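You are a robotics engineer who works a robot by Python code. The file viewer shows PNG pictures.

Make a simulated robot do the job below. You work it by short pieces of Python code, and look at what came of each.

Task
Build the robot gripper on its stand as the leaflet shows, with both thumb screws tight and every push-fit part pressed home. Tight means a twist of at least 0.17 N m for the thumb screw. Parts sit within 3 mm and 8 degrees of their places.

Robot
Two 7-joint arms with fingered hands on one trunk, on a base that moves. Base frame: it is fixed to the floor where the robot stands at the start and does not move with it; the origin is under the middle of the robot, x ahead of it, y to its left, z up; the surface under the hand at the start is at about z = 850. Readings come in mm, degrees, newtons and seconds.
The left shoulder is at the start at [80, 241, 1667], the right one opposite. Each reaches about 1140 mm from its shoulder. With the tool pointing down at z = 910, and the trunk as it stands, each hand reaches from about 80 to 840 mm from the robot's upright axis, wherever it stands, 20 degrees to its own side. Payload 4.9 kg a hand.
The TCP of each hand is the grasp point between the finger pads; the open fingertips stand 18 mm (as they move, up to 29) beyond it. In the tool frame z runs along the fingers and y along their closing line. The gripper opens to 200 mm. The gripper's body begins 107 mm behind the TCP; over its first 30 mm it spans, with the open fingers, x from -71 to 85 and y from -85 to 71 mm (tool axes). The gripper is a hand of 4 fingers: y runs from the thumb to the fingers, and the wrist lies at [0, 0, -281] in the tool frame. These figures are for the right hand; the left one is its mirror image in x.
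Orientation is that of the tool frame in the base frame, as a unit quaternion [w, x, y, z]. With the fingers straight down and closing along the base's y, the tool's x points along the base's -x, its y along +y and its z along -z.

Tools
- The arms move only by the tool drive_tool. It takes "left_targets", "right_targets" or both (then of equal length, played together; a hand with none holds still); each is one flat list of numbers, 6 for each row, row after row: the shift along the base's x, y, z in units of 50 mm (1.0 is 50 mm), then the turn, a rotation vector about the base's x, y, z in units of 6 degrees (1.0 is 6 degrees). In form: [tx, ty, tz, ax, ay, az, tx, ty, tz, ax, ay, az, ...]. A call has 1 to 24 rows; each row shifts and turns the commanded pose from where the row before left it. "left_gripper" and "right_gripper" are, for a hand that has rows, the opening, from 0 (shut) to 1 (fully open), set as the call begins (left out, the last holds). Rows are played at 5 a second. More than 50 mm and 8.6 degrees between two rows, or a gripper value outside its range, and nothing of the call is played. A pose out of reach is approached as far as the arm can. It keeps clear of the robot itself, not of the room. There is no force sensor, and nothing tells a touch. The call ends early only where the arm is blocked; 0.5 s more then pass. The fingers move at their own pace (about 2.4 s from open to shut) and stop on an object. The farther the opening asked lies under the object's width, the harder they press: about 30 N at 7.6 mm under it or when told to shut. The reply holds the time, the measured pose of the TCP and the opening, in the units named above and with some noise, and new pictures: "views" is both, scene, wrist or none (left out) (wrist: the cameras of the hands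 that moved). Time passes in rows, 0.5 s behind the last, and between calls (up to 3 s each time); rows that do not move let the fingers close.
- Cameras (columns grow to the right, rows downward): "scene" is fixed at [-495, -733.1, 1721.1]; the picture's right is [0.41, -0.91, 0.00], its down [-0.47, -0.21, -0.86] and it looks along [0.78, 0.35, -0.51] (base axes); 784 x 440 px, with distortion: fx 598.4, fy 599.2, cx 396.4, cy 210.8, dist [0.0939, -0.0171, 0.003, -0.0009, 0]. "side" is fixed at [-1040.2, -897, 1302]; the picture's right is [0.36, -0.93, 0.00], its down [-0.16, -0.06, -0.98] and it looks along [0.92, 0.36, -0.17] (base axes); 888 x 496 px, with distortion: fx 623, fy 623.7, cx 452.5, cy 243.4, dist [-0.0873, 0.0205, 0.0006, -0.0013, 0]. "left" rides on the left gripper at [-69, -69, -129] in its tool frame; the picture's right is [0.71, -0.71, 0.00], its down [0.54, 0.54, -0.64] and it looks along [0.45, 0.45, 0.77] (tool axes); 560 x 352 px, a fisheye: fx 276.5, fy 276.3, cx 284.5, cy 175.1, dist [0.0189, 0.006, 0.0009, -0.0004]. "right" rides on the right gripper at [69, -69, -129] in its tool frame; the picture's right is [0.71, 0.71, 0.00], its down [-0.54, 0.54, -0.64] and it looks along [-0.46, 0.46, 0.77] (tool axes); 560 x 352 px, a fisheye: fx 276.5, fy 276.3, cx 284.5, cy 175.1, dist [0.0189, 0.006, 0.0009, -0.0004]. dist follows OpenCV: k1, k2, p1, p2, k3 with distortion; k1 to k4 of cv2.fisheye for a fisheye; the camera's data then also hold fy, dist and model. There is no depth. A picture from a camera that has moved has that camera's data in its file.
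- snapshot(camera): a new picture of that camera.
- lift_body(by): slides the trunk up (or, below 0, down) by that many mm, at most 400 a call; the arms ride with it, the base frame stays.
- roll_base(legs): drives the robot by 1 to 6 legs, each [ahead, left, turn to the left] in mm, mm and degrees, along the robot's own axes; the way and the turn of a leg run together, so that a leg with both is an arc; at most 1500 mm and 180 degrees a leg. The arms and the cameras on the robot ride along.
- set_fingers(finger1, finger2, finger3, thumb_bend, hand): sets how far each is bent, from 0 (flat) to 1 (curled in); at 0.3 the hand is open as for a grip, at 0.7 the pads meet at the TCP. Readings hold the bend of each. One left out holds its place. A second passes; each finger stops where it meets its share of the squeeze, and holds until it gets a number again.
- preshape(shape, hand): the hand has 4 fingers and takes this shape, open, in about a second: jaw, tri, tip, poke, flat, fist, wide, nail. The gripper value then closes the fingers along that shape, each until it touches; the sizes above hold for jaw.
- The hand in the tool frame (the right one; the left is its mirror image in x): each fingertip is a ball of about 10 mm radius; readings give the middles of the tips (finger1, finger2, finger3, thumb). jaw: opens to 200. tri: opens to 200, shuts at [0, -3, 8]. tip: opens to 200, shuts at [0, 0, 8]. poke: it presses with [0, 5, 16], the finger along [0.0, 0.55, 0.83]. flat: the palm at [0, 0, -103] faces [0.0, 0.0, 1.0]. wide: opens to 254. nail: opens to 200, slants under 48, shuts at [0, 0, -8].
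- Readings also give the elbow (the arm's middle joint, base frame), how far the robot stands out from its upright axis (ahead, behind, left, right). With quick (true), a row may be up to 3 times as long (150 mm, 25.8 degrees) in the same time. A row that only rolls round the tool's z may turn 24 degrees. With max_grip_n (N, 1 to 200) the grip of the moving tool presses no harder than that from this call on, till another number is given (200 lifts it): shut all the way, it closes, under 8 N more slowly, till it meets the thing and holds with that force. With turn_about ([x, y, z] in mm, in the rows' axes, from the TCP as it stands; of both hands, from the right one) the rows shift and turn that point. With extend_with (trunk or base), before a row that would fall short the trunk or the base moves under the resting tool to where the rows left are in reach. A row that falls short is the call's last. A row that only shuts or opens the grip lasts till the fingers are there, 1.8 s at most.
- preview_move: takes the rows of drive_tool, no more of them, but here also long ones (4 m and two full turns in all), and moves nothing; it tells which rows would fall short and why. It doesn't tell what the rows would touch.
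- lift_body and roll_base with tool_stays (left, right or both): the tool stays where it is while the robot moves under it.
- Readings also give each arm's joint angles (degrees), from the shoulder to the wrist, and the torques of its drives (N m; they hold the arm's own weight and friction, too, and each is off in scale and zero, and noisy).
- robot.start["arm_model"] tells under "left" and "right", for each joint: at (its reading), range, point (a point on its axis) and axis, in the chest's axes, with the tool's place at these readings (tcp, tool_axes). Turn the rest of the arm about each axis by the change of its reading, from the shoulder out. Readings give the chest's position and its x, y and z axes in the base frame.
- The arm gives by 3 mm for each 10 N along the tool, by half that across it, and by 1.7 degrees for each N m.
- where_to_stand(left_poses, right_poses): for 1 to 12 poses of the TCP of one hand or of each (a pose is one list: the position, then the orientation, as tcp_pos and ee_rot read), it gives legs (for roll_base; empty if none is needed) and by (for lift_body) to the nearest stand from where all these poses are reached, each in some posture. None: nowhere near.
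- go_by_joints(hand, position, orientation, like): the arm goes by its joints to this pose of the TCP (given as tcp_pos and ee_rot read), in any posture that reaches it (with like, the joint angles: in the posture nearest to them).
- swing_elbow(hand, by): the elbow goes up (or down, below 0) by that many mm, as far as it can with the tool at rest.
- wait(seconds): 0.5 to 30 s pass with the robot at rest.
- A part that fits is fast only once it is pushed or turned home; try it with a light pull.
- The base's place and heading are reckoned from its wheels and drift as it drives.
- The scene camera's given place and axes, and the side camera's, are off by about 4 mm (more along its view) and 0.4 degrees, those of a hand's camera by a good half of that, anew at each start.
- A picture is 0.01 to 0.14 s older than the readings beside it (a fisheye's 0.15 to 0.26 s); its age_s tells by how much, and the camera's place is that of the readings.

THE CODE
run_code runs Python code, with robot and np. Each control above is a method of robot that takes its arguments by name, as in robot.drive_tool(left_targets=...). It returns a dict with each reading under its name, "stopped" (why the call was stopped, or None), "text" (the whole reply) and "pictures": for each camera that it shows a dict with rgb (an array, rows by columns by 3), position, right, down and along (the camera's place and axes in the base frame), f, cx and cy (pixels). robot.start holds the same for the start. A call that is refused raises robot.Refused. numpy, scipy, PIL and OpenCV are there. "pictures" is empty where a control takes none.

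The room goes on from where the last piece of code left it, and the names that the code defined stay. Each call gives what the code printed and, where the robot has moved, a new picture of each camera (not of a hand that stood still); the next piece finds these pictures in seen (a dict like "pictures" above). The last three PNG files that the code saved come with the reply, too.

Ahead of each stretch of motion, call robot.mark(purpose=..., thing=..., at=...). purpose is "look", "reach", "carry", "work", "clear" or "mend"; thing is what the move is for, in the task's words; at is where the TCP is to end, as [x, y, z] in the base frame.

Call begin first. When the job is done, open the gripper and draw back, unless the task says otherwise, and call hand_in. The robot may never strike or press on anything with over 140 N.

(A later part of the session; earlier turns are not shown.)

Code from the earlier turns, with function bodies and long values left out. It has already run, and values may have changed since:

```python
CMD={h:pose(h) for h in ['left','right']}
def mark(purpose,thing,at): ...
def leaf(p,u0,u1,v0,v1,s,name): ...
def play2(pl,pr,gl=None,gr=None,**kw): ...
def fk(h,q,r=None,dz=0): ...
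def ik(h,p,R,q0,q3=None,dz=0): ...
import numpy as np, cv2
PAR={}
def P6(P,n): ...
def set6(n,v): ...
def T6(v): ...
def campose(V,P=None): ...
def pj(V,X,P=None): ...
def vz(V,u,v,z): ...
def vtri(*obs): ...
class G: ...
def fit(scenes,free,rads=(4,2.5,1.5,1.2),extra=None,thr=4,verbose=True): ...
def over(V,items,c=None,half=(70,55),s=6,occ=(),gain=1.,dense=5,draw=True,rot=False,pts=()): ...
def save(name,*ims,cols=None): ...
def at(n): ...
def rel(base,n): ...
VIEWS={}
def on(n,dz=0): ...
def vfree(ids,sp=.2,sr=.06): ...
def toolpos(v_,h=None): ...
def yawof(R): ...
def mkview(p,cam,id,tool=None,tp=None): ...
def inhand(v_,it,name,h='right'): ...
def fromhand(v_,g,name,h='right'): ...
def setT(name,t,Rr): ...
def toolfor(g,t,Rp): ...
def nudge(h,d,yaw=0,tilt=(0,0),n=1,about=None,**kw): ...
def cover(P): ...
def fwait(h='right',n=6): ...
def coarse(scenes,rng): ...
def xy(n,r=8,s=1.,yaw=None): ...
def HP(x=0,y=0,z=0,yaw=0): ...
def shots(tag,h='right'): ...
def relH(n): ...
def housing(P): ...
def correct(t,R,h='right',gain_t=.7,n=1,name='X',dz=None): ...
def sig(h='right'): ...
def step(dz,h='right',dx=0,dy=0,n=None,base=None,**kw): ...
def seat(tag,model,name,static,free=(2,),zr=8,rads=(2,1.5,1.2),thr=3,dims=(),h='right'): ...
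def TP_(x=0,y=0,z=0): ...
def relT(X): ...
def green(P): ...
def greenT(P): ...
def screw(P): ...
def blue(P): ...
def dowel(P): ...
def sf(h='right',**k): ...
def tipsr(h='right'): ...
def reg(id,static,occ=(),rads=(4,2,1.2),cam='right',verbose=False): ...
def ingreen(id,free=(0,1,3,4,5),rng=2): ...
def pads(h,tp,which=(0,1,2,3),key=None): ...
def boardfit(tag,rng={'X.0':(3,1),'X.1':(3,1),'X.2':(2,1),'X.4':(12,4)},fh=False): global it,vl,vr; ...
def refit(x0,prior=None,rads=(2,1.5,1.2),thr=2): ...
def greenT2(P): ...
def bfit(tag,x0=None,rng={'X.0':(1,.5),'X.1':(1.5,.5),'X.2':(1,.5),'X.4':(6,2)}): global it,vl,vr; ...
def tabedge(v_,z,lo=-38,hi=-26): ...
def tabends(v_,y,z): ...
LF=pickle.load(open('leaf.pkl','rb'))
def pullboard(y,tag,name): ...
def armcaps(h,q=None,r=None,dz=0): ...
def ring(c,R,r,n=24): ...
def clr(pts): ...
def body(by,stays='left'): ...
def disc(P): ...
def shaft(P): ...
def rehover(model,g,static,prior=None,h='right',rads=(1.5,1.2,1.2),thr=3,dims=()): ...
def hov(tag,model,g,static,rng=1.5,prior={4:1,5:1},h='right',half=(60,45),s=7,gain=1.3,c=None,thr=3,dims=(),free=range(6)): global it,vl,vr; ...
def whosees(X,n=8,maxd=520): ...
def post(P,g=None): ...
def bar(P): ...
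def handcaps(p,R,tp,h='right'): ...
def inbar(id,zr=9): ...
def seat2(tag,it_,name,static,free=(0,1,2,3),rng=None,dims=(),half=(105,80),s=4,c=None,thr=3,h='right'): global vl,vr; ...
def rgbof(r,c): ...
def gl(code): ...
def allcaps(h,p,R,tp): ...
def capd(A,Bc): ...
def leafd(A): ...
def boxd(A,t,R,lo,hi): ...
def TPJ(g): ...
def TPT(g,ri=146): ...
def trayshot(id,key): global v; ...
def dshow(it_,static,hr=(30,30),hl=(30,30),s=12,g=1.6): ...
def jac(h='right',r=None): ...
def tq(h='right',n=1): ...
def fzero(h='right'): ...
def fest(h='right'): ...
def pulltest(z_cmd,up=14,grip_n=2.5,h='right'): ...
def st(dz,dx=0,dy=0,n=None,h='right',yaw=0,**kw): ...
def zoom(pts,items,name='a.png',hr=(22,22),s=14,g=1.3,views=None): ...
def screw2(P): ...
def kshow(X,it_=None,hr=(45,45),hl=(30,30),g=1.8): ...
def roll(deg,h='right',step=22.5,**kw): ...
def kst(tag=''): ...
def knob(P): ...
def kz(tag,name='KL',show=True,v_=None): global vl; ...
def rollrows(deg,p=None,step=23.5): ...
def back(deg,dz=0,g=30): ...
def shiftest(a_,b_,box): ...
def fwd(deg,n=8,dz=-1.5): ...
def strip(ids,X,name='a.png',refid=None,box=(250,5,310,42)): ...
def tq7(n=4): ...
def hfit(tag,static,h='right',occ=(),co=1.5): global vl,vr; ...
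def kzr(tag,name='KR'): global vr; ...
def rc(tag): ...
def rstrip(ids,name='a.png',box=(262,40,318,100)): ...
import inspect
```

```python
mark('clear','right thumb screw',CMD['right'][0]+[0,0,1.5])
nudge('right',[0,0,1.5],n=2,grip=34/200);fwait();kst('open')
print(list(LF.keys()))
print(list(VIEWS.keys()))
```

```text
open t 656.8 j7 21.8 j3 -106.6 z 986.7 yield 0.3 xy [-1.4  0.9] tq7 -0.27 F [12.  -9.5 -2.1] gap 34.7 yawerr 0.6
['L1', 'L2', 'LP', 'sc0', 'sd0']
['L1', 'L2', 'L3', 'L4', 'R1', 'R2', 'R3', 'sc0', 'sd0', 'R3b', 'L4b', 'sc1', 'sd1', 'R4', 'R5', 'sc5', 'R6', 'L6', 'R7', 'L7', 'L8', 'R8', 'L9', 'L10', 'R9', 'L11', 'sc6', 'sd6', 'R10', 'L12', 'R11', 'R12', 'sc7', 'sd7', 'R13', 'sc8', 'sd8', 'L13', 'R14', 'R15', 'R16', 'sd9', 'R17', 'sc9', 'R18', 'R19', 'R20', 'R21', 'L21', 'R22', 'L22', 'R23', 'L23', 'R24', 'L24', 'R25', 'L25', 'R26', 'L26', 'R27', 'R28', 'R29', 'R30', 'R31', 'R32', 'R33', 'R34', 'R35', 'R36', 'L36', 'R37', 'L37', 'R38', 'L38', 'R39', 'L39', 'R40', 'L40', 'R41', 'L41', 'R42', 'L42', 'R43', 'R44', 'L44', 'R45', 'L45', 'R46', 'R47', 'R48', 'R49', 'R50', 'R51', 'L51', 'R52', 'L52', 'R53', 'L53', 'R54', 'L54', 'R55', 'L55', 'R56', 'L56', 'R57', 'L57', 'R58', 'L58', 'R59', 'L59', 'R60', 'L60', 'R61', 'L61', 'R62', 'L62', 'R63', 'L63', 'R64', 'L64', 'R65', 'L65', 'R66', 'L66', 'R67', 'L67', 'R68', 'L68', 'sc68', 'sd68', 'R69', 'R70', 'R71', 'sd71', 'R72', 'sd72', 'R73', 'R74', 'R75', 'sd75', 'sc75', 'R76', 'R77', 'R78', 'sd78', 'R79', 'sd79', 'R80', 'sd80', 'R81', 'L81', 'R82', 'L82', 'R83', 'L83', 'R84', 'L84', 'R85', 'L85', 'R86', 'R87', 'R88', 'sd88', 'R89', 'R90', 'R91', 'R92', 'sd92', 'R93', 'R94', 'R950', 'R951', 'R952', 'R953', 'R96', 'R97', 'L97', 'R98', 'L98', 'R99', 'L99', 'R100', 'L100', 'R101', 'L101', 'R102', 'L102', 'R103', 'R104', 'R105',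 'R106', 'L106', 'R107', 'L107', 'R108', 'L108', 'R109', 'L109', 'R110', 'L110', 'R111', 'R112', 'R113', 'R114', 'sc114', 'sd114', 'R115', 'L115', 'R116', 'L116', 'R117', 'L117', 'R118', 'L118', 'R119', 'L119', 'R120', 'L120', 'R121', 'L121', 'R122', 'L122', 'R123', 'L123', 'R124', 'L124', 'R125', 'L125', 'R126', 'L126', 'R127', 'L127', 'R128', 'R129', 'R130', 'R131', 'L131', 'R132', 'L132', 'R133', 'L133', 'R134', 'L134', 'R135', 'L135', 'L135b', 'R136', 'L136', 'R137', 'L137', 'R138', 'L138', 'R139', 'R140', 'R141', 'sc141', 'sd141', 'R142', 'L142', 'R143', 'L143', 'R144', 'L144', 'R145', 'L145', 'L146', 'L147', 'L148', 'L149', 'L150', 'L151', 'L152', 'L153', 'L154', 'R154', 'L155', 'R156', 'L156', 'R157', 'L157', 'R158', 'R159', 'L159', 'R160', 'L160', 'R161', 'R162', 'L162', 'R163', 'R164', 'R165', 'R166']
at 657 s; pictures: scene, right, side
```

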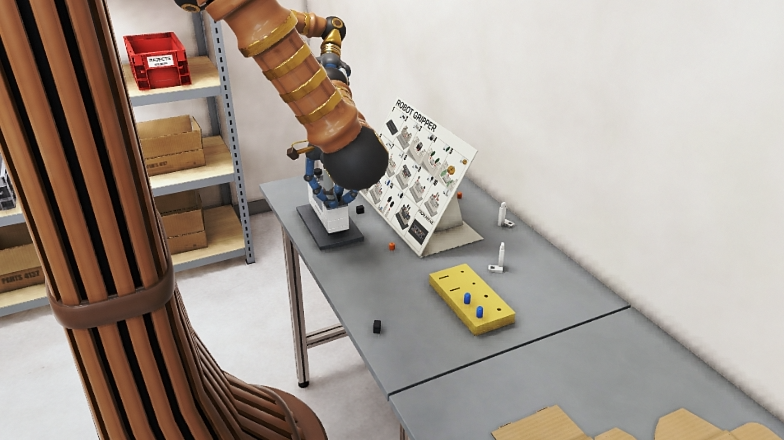

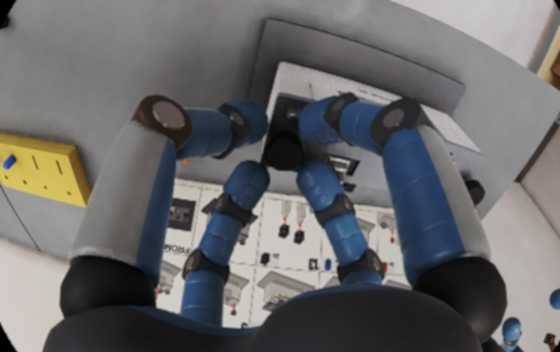

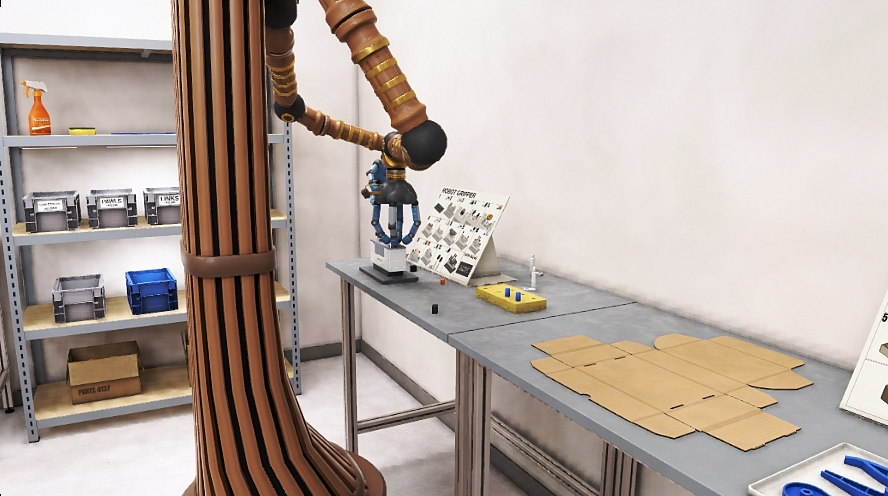

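```python
im=leaf(LF['L2'],0,435,0,305,3.5,'a.png');print(im.shape)
im=leaf(LF['L1'],0,435,0,305,3.5,'b.png')
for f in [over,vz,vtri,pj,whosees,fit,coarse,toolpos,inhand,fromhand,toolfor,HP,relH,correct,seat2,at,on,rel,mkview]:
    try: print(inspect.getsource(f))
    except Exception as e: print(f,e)
```

```text
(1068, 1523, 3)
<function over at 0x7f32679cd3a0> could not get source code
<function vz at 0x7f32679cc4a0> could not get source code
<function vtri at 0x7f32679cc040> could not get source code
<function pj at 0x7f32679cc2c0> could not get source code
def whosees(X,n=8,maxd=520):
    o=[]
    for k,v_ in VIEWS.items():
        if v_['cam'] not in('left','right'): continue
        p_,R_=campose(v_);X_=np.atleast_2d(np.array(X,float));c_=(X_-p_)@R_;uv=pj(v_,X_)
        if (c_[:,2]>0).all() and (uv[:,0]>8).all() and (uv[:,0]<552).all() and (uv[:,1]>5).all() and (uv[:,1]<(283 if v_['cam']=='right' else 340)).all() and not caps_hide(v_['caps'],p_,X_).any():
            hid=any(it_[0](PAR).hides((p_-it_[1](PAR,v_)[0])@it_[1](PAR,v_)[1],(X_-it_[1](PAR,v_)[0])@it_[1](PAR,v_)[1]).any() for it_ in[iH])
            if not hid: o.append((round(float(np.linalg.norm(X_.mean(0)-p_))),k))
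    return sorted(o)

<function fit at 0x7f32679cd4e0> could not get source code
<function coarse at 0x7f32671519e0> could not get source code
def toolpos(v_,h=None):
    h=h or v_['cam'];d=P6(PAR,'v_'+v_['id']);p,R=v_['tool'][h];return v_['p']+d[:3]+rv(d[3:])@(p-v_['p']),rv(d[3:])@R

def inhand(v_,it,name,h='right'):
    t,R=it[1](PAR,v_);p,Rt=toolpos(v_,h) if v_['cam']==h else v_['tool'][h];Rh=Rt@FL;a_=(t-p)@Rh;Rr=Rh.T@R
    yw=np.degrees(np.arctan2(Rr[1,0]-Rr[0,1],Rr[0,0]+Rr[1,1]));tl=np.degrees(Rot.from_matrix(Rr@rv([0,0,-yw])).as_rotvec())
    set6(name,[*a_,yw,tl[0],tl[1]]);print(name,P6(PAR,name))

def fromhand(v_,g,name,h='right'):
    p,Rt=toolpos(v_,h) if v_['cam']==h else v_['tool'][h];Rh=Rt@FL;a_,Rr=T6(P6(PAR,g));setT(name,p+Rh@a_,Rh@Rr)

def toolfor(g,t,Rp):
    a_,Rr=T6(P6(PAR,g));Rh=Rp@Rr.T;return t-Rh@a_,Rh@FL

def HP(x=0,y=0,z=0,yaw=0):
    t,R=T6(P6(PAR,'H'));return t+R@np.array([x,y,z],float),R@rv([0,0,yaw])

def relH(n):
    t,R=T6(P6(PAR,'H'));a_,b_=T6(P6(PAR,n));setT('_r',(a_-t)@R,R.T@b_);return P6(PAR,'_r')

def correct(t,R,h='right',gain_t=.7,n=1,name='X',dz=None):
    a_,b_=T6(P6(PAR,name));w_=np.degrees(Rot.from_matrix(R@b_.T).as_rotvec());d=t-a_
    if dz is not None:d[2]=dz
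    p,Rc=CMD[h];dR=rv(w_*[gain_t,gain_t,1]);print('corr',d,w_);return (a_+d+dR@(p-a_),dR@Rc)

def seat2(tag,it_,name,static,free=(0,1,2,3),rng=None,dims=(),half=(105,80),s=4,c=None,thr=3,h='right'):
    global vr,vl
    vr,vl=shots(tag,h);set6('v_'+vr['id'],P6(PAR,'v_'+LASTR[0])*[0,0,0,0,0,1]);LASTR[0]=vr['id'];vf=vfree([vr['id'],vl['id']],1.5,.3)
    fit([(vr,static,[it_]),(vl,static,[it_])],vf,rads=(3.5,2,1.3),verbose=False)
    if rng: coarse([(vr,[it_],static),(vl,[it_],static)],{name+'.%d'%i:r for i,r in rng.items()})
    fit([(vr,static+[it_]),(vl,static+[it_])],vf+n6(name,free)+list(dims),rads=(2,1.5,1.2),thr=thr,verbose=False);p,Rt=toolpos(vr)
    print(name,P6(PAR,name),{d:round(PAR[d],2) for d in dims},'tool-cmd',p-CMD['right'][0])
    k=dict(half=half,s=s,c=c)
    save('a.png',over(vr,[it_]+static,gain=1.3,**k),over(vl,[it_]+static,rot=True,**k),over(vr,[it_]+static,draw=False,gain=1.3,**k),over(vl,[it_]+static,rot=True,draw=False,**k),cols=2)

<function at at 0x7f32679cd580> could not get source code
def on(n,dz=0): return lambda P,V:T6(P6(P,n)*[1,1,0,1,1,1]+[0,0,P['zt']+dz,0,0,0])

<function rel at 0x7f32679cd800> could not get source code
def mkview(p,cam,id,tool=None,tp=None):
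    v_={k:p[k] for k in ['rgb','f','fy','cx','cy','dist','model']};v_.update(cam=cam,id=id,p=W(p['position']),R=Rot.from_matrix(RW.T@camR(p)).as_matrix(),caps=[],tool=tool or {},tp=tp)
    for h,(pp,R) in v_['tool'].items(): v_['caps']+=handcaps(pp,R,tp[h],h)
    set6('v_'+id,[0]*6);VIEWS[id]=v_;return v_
at 657 s; pictures: a.png, b.png
```

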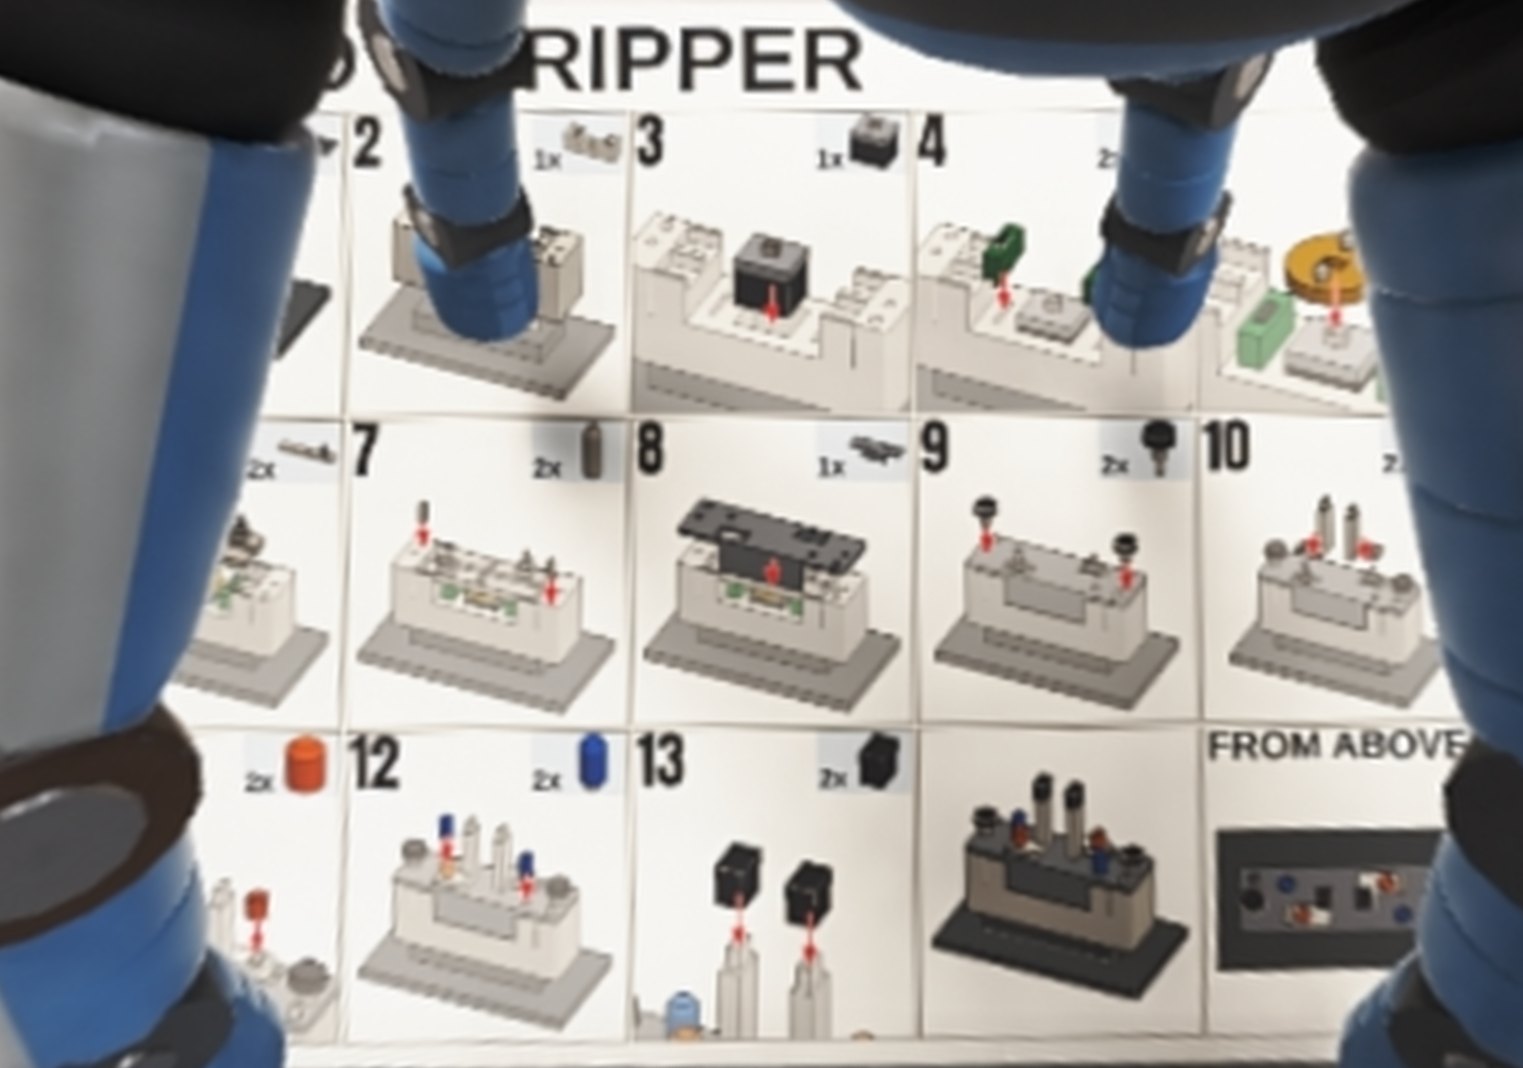

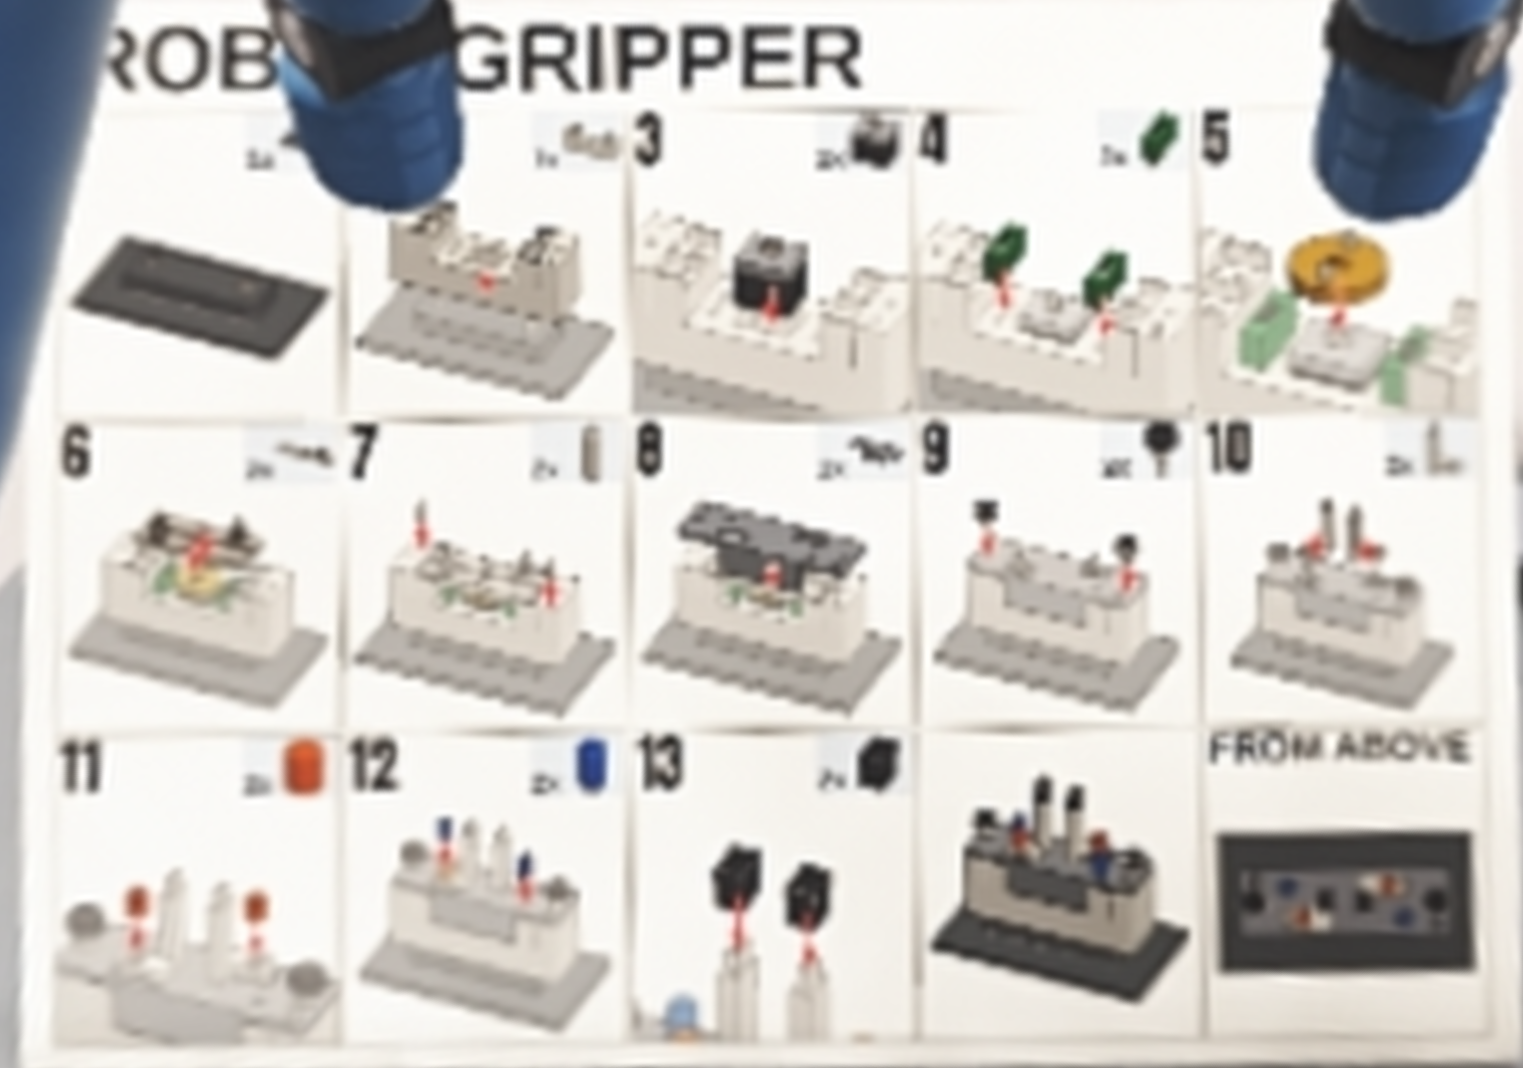

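```python
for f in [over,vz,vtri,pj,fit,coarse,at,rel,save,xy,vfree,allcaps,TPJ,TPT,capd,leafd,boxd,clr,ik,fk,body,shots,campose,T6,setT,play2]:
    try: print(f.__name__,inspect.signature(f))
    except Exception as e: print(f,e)
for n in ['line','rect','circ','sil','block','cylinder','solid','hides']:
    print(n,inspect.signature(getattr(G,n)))
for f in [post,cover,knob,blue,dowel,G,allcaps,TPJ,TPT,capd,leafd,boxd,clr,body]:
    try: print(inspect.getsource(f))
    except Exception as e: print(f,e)
print(whosees([[835,90,860],[848,88,919]]));print(whosees([[984,247,860],[958,254,919]]))
```

```text
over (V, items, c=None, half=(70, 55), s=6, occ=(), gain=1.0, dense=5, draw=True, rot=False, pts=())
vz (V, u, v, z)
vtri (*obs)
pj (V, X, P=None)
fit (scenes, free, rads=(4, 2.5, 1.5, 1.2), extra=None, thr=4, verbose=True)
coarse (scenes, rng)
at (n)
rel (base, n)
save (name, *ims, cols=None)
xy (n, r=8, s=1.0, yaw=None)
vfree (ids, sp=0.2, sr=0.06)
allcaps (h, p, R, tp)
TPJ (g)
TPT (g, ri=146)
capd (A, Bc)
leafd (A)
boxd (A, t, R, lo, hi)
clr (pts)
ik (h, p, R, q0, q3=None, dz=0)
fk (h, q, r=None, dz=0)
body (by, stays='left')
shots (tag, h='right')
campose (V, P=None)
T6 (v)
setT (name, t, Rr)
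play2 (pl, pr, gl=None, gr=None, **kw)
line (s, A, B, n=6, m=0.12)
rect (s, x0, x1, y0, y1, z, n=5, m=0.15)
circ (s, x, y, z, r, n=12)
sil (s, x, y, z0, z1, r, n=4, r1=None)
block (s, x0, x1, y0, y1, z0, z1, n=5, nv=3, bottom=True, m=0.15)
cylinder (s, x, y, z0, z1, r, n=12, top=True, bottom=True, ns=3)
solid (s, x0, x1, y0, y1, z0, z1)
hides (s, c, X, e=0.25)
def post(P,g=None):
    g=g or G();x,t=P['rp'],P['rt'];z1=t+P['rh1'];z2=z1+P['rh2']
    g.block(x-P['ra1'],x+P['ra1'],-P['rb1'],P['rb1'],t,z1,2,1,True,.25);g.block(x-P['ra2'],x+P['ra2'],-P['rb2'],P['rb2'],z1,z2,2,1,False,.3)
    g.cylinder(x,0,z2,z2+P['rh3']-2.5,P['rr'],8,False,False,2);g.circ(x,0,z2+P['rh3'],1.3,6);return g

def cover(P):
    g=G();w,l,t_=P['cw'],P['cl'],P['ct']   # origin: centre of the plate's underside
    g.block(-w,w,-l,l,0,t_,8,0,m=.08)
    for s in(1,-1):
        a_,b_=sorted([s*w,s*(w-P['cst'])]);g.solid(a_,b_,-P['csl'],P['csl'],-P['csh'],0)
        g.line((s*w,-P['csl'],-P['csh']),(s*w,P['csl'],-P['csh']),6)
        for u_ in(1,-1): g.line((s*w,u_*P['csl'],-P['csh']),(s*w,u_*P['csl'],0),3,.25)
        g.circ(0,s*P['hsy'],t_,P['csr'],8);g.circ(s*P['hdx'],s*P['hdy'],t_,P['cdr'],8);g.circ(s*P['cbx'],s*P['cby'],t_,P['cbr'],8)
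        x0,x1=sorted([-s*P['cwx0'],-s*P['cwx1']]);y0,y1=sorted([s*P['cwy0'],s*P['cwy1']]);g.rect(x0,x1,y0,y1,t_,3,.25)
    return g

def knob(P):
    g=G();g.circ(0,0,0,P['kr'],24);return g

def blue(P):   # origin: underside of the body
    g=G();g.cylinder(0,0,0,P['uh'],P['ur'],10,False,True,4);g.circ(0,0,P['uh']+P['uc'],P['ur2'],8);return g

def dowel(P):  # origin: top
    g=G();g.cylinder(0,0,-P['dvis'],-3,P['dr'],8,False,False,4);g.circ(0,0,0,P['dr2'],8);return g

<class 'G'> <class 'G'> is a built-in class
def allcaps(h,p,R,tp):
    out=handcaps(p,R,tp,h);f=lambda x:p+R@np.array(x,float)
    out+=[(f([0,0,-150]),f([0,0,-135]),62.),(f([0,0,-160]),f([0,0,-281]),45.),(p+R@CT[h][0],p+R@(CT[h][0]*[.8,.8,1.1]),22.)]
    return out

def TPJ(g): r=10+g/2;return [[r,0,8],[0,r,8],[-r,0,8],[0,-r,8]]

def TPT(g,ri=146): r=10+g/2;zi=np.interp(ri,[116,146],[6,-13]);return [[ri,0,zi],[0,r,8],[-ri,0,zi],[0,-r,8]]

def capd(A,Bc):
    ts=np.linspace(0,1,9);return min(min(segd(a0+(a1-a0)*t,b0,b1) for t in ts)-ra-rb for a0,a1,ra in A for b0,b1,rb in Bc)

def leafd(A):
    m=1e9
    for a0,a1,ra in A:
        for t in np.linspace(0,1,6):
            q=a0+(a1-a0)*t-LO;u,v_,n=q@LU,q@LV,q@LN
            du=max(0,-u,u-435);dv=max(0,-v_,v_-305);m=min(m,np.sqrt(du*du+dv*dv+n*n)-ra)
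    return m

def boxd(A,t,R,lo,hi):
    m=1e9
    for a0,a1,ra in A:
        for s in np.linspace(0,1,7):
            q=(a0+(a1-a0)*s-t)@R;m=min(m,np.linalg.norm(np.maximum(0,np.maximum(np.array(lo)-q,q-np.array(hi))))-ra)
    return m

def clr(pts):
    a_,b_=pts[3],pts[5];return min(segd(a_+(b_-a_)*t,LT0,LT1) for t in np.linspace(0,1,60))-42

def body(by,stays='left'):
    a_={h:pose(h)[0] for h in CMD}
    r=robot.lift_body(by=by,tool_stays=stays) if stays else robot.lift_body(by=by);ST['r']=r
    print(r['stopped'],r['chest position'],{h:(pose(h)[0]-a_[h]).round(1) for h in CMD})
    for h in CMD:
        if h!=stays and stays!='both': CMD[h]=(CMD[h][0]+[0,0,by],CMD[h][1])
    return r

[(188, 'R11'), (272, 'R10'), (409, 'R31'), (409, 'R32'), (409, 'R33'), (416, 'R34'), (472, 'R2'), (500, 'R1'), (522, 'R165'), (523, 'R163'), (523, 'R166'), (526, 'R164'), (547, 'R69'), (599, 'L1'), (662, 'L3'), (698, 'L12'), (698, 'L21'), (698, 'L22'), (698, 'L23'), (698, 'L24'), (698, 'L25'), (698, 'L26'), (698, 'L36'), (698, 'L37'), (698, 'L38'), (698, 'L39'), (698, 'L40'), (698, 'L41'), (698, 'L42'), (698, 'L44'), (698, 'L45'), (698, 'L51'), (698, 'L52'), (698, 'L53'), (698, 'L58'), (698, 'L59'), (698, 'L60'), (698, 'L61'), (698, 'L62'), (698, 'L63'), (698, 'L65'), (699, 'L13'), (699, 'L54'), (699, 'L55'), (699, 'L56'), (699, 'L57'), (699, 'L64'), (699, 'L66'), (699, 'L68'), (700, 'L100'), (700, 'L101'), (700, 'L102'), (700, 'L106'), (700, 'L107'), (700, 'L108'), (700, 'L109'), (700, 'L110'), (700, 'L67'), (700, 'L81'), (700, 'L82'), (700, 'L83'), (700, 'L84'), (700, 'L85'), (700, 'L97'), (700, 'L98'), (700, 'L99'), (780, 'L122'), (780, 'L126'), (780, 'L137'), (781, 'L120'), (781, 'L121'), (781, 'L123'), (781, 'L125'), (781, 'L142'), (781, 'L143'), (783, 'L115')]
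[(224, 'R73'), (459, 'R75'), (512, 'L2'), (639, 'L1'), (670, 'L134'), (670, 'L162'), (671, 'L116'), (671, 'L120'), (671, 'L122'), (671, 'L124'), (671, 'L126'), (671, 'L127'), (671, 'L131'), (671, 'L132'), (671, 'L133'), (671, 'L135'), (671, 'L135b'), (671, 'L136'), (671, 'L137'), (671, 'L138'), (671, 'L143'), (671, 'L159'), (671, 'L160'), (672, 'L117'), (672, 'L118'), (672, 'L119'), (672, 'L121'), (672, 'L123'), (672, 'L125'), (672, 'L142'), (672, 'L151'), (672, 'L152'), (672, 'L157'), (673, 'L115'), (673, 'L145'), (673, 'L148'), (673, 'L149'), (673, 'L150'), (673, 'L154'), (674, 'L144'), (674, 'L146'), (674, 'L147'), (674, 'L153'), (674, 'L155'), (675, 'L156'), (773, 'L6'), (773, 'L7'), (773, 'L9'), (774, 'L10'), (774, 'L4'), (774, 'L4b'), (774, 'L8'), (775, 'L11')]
at 657 s; pictures: none, as the robot has not moved
```

```python
def near(X,maxd=330):
    o=[]
    for k,v_ in VIEWS.items():
        if v_['cam'] not in('left','right'): continue
        p_,R_=campose(v_);X_=np.atleast_2d(np.array(X,float));c_=(X_-p_)@R_;uv=pj(v_,X_);d=np.linalg.norm(X_.mean(0)-p_)
        if d<maxd and (c_[:,2]>0).all() and (uv[:,0]>3).all() and (uv[:,0]<557).all() and (uv[:,1]>3).all() and (uv[:,1]<300).all(): o.append((round(d),k))
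    return sorted(o)
A_=[[840,90,880]];B_=[[968,251,880]]
print(near(A_));print(near(B_,400))
def crops(X,ids,name,half=(32,40),s=6,items=(),gain=1.0,draw=True,cols=4):
    ims=[]
    for k in ids:
        v_=VIEWS[k];c_=pj(v_,np.atleast_2d(np.array(X,float)))[0]
        ims.append(over(v_,list(items),c=c_,half=half,s=s,draw=draw and len(items)>0,gain=gain))
    save(name,*ims,cols=cols)
ia=[k for d,k in near(A_)][:12];ib=[k for d,k in near(B_,400)][:12]
crops(A_,ia,'a.png',half=(45,45),s=4);crops(B_,ib,'b.png',half=(45,45),s=4)
```

```text
[(175, 'R12'), (195, 'R11'), (207, 'R158'), (236, 'R140'), (252, 'R139'), (262, 'R113'), (266, 'R112'), (268, 'R141'), (279, 'R10'), (281, 'R46'), (283, 'R111'), (283, 'R47'), (288, 'R122'), (289, 'R114'), (290, 'R27'), (291, 'R28'), (295, 'R29'), (295, 'R30')]
[(216, 'R71'), (225, 'R129'), (225, 'R78'), (229, 'R72'), (229, 'R73'), (230, 'R77'), (233, 'R74'), (235, 'R79'), (235, 'R80'), (242, 'R76'), (252, 'R130'), (258, 'R70'), (259, 'R128'), (378, 'R158')]
at 657 s; pictures: a.png, b.png
```

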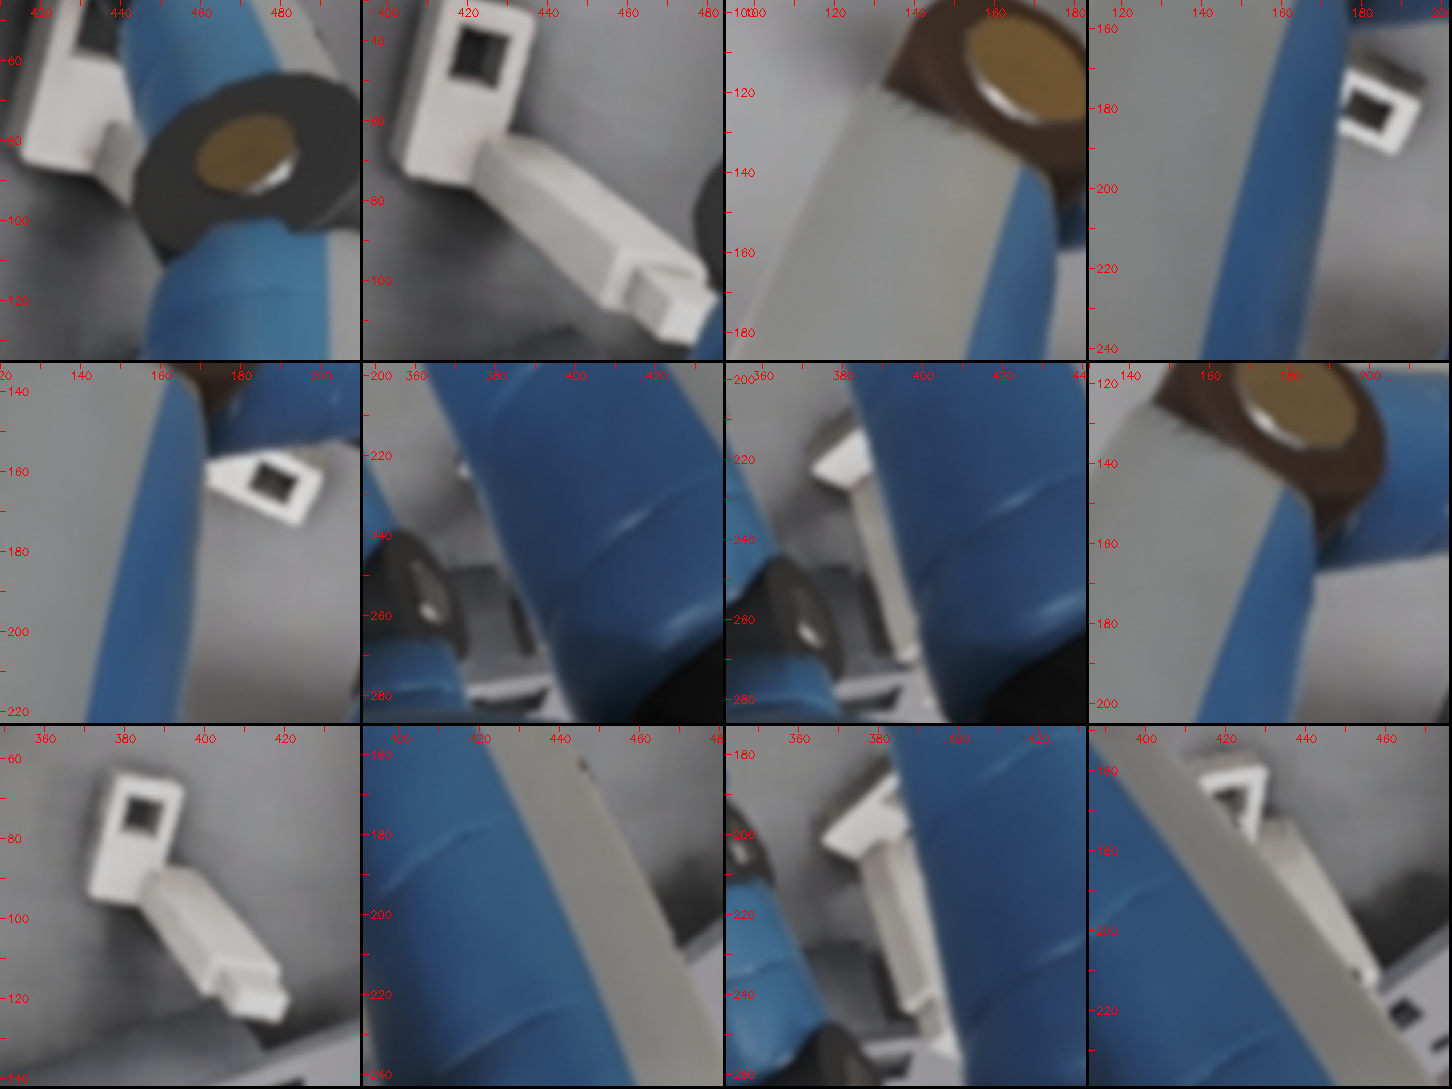

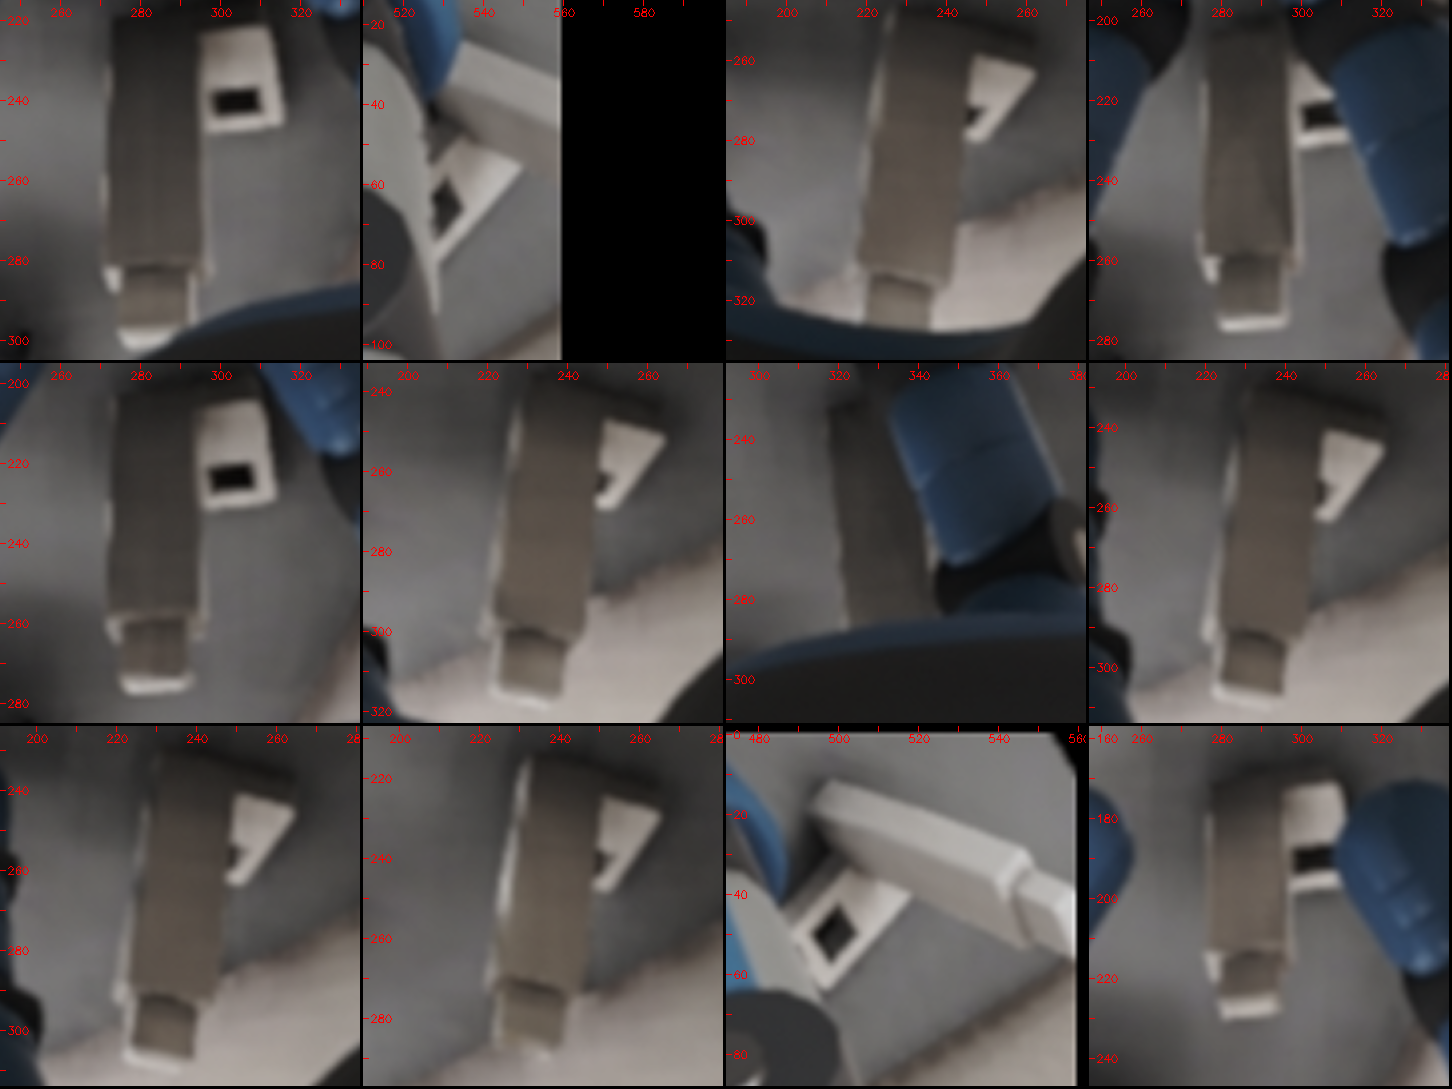

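```python
save('a.png',over(VIEWS['R11'],[],c=(445,72),half=(50,50),s=9,draw=False),over(VIEWS['R10'],[],c=(396,95),half=(35,35),s=13,draw=False),cols=2)
save('b.png',over(VIEWS['R130'],[],c=(522,40),half=(38,38),s=10,draw=False),over(VIEWS['R73'],[],c=(292,238),half=(38,46),s=10,draw=False,gain=1.8),over(VIEWS['R128'],[],c=pj(VIEWS['R128'],np.array(B_))[0],half=(38,46),s=10,draw=False),cols=3)
for k in ['R10','R11','R12','R139','R140','R111','R46','R112','R130','R128','R73','R71','R77','R76']: print(k,P6(PAR,'v_'+k),campose(VIEWS[k])[0])
print({k:round(v,2) for k,v in PAR.items() if k.startswith('r') or k.startswith('u') or k.startswith('c') or k.startswith('f') or k.startswith('w')})
```

```text
R10 [-0.41 -0.74  0.76 -0.1   0.04 -0.14] [ 702.54   42.17 1118.34]
R11 [-0.08 -1.08  0.09 -0.04  0.09 -0.15] [ 749.83   25.19 1040.26]
R12 [-1.36 -1.03  0.71 -0.1   0.09  0.04] [ 750.2    27.93 1016.18]
R139 [-0.04  0.67 -0.82 -0.03  0.28 -0.26] [ 736.2   -57.97 1055.05]
R140 [-1.66  1.17 -0.82 -0.02  0.38 -0.31] [ 736.54  -58.56 1030.85]
R111 [-0.76  0.35 -0.07 -0.3   0.15  0.07] [ 641.5   -11.73 1054.9 ]
R46 [-1.54 -1.43  0.85 -0.22  0.06  0.12] [ 617.43  104.29 1051.71]
R112 [-0.27 -0.89 -0.28  0.11  0.23 -0.02] [ 641.67  -13.37 1024.89]
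R130 [0. 0. 0. 0. 0. 0.] [ 848.61  118.48 1057.48]
R128 [0. 0. 0. 0. 0. 0.] [ 849.09  118.21 1068.26]
R73 [0. 0. 0. 0. 0. 0.] [ 934.22  431.07 1016.97]
R71 [-1.44  0.45 -0.2   0.01  0.01 -0.02] [934.39 429.6  997.16]
R77 [ 0.64  0.46 -1.09  0.02  0.02  0.03] [856.97 420.34 989.87]
R76 [0. 0. 0. 0. 0. 0.] [ 857.94  419.54 1014.16]
{'cam_scene.0': 11.27, 'cam_scene.1': -0.27, 'cam_scene.2': 9.43, 'cam_scene.3': 0.16, 'cam_scene.4': -0.34, 'cam_scene.5': -0.54, 'cam_side.0': 12.35, 'cam_side.1': 4.42, 'cam_side.2': -5.33, 'cam_side.3': 0.08, 'cam_side.4': -0.39, 'cam_side.5': -0.96, 'cam_left.0': 1.07, 'cam_left.1': 0.12, 'cam_left.2': 3.29, 'cam_left.3': 0.13, 'cam_left.4': 0.16, 'cam_left.5': 0.05, 'cam_right.0': 0.93, 'cam_right.1': 1.8, 'cam_right.2': 0.77, 'cam_right.3': 0.35, 'cam_right.4': 0.02, 'cam_right.5': -0.05, 'fleft.0': 0, 'fleft.1': 0, 'fleft.2': 0, 'fleft.3': 0, 'fright.0': 0, 'fright.1': 0, 'fright.2': 0, 'fright.3': 0, 'cw': 27.81, 'cl': 89.9, 'ct': 4.0, 'cst': 3.0, 'csl': 44.54, 'csh': 33.31, 'csr': 3.04, 'cdr': 3.69, 'cbx': 13.54, 'cby': 49.86, 'cbr': 3.64, 'cwx0': 7.06, 'cwx1': 20.04, 'cwy0': 20.5, 'cwy1': 51.24, 'uh': 18.5, 'ur': 6.52, 'uc': 3.5, 'ur2': 4.0, 'rl0': 58.0, 'rl1': 58.0, 'rw': 9.76, 'rt': 9.47, 'rsa': 3.2, 'rsb': 5.72, 'rp': 36.2, 'ra1': 8.0, 'rb1': 6.3, 'rh1': 7.6, 'ra2': 5.0, 'rb2': 4.6, 'rh2': 7.6, 'rh3': 10.5, 'rr': 2.6}
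at 657 s; pictures: a.png
```

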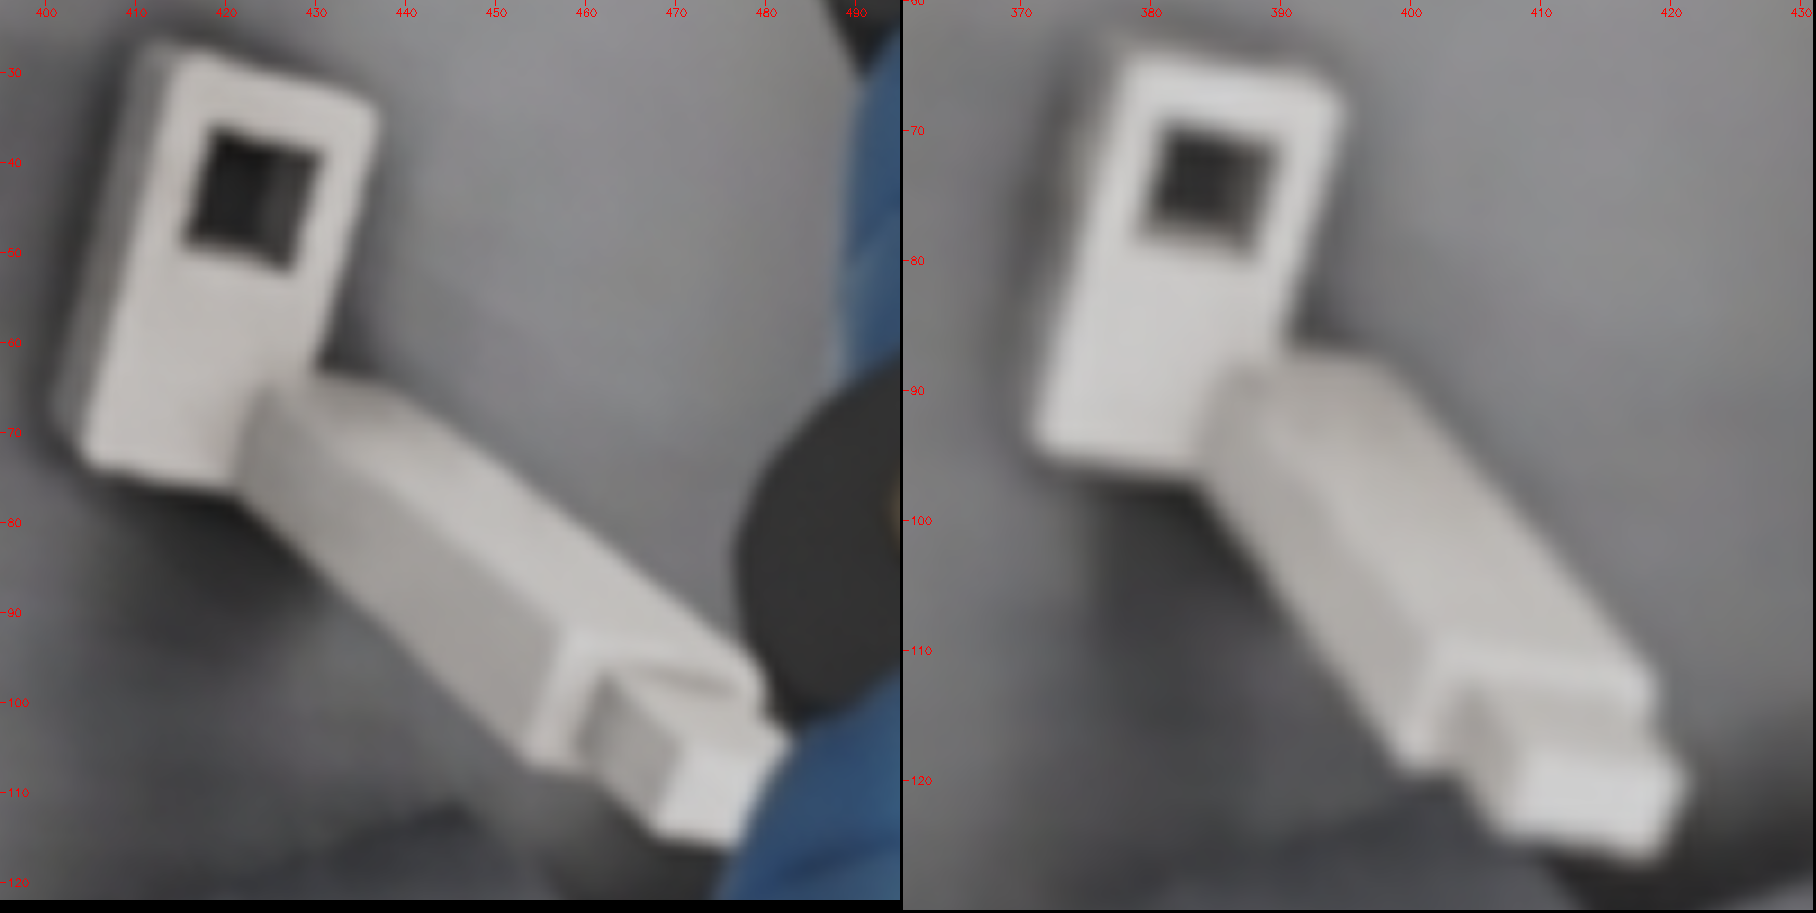

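```python
V11,V10=VIEWS['R11'],VIEWS['R10']
for nm,a_,b_ in [('f0',(414,27),(378,64)),('f1',(437.5,33),(395,66.5)),('f2',(403.5,73.5),(371,95)),('h0',(418,36),(380.7,69)),('h1',(431,39),(390,71)),('h2',(427.7,52.5),(388,80)),('h3',(415,49.5),(379,78)),('u0',(421,77),(383.5,97)),('u1',(425,63),(386,87.5)),('s0',(453,107),(398.5,119)),('s1',(458,91),(402,109)),('s2',(480,97),(419,112)),('t0',(467,114.5),(406.5,124)),('t1',(471,102),(409,117)),('t2',(483,104),(421.5,119))]:
    print(nm,vtri((V11,*a_),(V10,*b_)),vz(V11,*a_,859).round(1))
```

```text
f0 (array([809.91,  88.85, 860.63]), [0.1, 0.1]) [810.4  89.4 859. ]
f1 (array([820.38, 105.21, 858.7 ]), [0.3, 0.2]) [820.5 105.2 859. ]
f2 (array([839.51,  71.36, 859.44]), [0.1, 0.0]) [839.7  71.5 859. ]
h0 (array([817.47,  90.38, 858.1 ]), [0.4, 0.3]) [817.4  90.2 859. ]
h1 (array([822.11,  98.34, 860.51]), [0.3, 0.2]) [822.9  99.  859. ]
h2 (array([831.32,  93.67, 859.05]), [0.3, 0.2]) [831.6  93.8 859. ]
h3 (array([826.79,  85.88, 856.27]), [0.3, 0.2]) [825.9  85.1 859. ]
u0 (array([846.64,  83.06, 860.77]), [0.1, 0.1]) [847.6  83.6 859. ]
u1 (array([837.13,  88.69, 861.37]), [0.1, 0.1]) [838.4  89.6 859. ]
s0 (array([845.51,  82.14, 910.32]), [0.3, 0.2]) [883.6 104.6 859. ]
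s1 (array([838.65,  88.38, 907.6 ]), [0.0, 0.0]) [871.2 111.5 859. ]
s2 (array([849.37, 103.66, 906.37]), [0.2, 0.1]) [884.8 131.4 859. ]
t0 (array([847.01,  86.05, 919.73]), [0.3, 0.2]) [896.2 116.7 859. ]
t1 (array([841.19,  90.05, 918.98]), [0.5, 0.3]) [885.9 122.1 859. ]
t2 (array([853.82, 103.49, 909.85]), [1.7, 1.1]) [892.6 133.8 859. ]
at 657 s; pictures: none, as the robot has not moved
```

```python
PAR.update(ww=9.4,wl0=10.3,wl1=24.0,wt=7.8,wh=5.2,wx0=4.9,wx1=22.3,wy0=13.3,wuh=57.,wtx=6.,wty=3.3,wth=68.,wtcx=13.6,wtcy=18.7)
def wfing(P):
    g=G();w,l0,l1,t=P['ww'],P['wl0'],P['wl1'],P['wt'];x0,x1,y0,uh=P['wx0'],P['wx1'],P['wy0'],P['wuh']
    g.solid(-w,w,-l1,l0,0,t);g.solid(x0,x1,-l1,-y0,0,uh)
    for z in(0,t):
        g.line((-w,-l1,z),(-w,l0,z),6,.1);g.line((-w,l0,z),(w,l0,z),4,.15);g.line((w,l0,z),(w,-y0,z),4,.15)
    g.line((-w,-l1,t),(x0,-l1,t),3,.2);g.line((-w,-l1,0),(x1,-l1,0),5,.15)
    for x,y in[(-w,l0),(w,l0),(-w,-l1)]: g.line((x,y,0),(x,y,t),1,.5)
    h=P['wh'];g.rect(-h,h,-h,h,t,3,.25)
    for x,y,z in[(x0,-y0,t+3),(x0,-l1,t),(x1,-y0,0),(x1,-l1,0)]: g.line((x,y,z),(x,y,uh),7,.08)
    g.rect(x0,x1,-l1,-y0,uh,3,.2)
    g.block(P['wtcx']-P['wtx'],P['wtcx']+P['wtx'],-P['wtcy']-P['wty'],-P['wtcy']+P['wty'],uh,P['wth'],3,2,False,.22)
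    return g
set6('WA',[824.5,92,0,58.6,0,0]);iWA=(wfing,on('WA'))
print(vz(VIEWS['R73'],302,223.5,859),vz(VIEWS['R71'],304,240,859),vz(VIEWS['R130'],499,49,859))
for a_ in[(296,231),(314,229),(310,204)]: print(vz(VIEWS['R73'],*a_,859))
```

```text
[979.72 248.55 859.  ] [979.65 250.39 859.  ] [978.54 245.75 859.  ]
[976.53 237.26 859.  ]
[992.12 242.58 859.  ]
[981.09 273.89 859.  ]
at 657 s; pictures: none, as the robot has not moved
```

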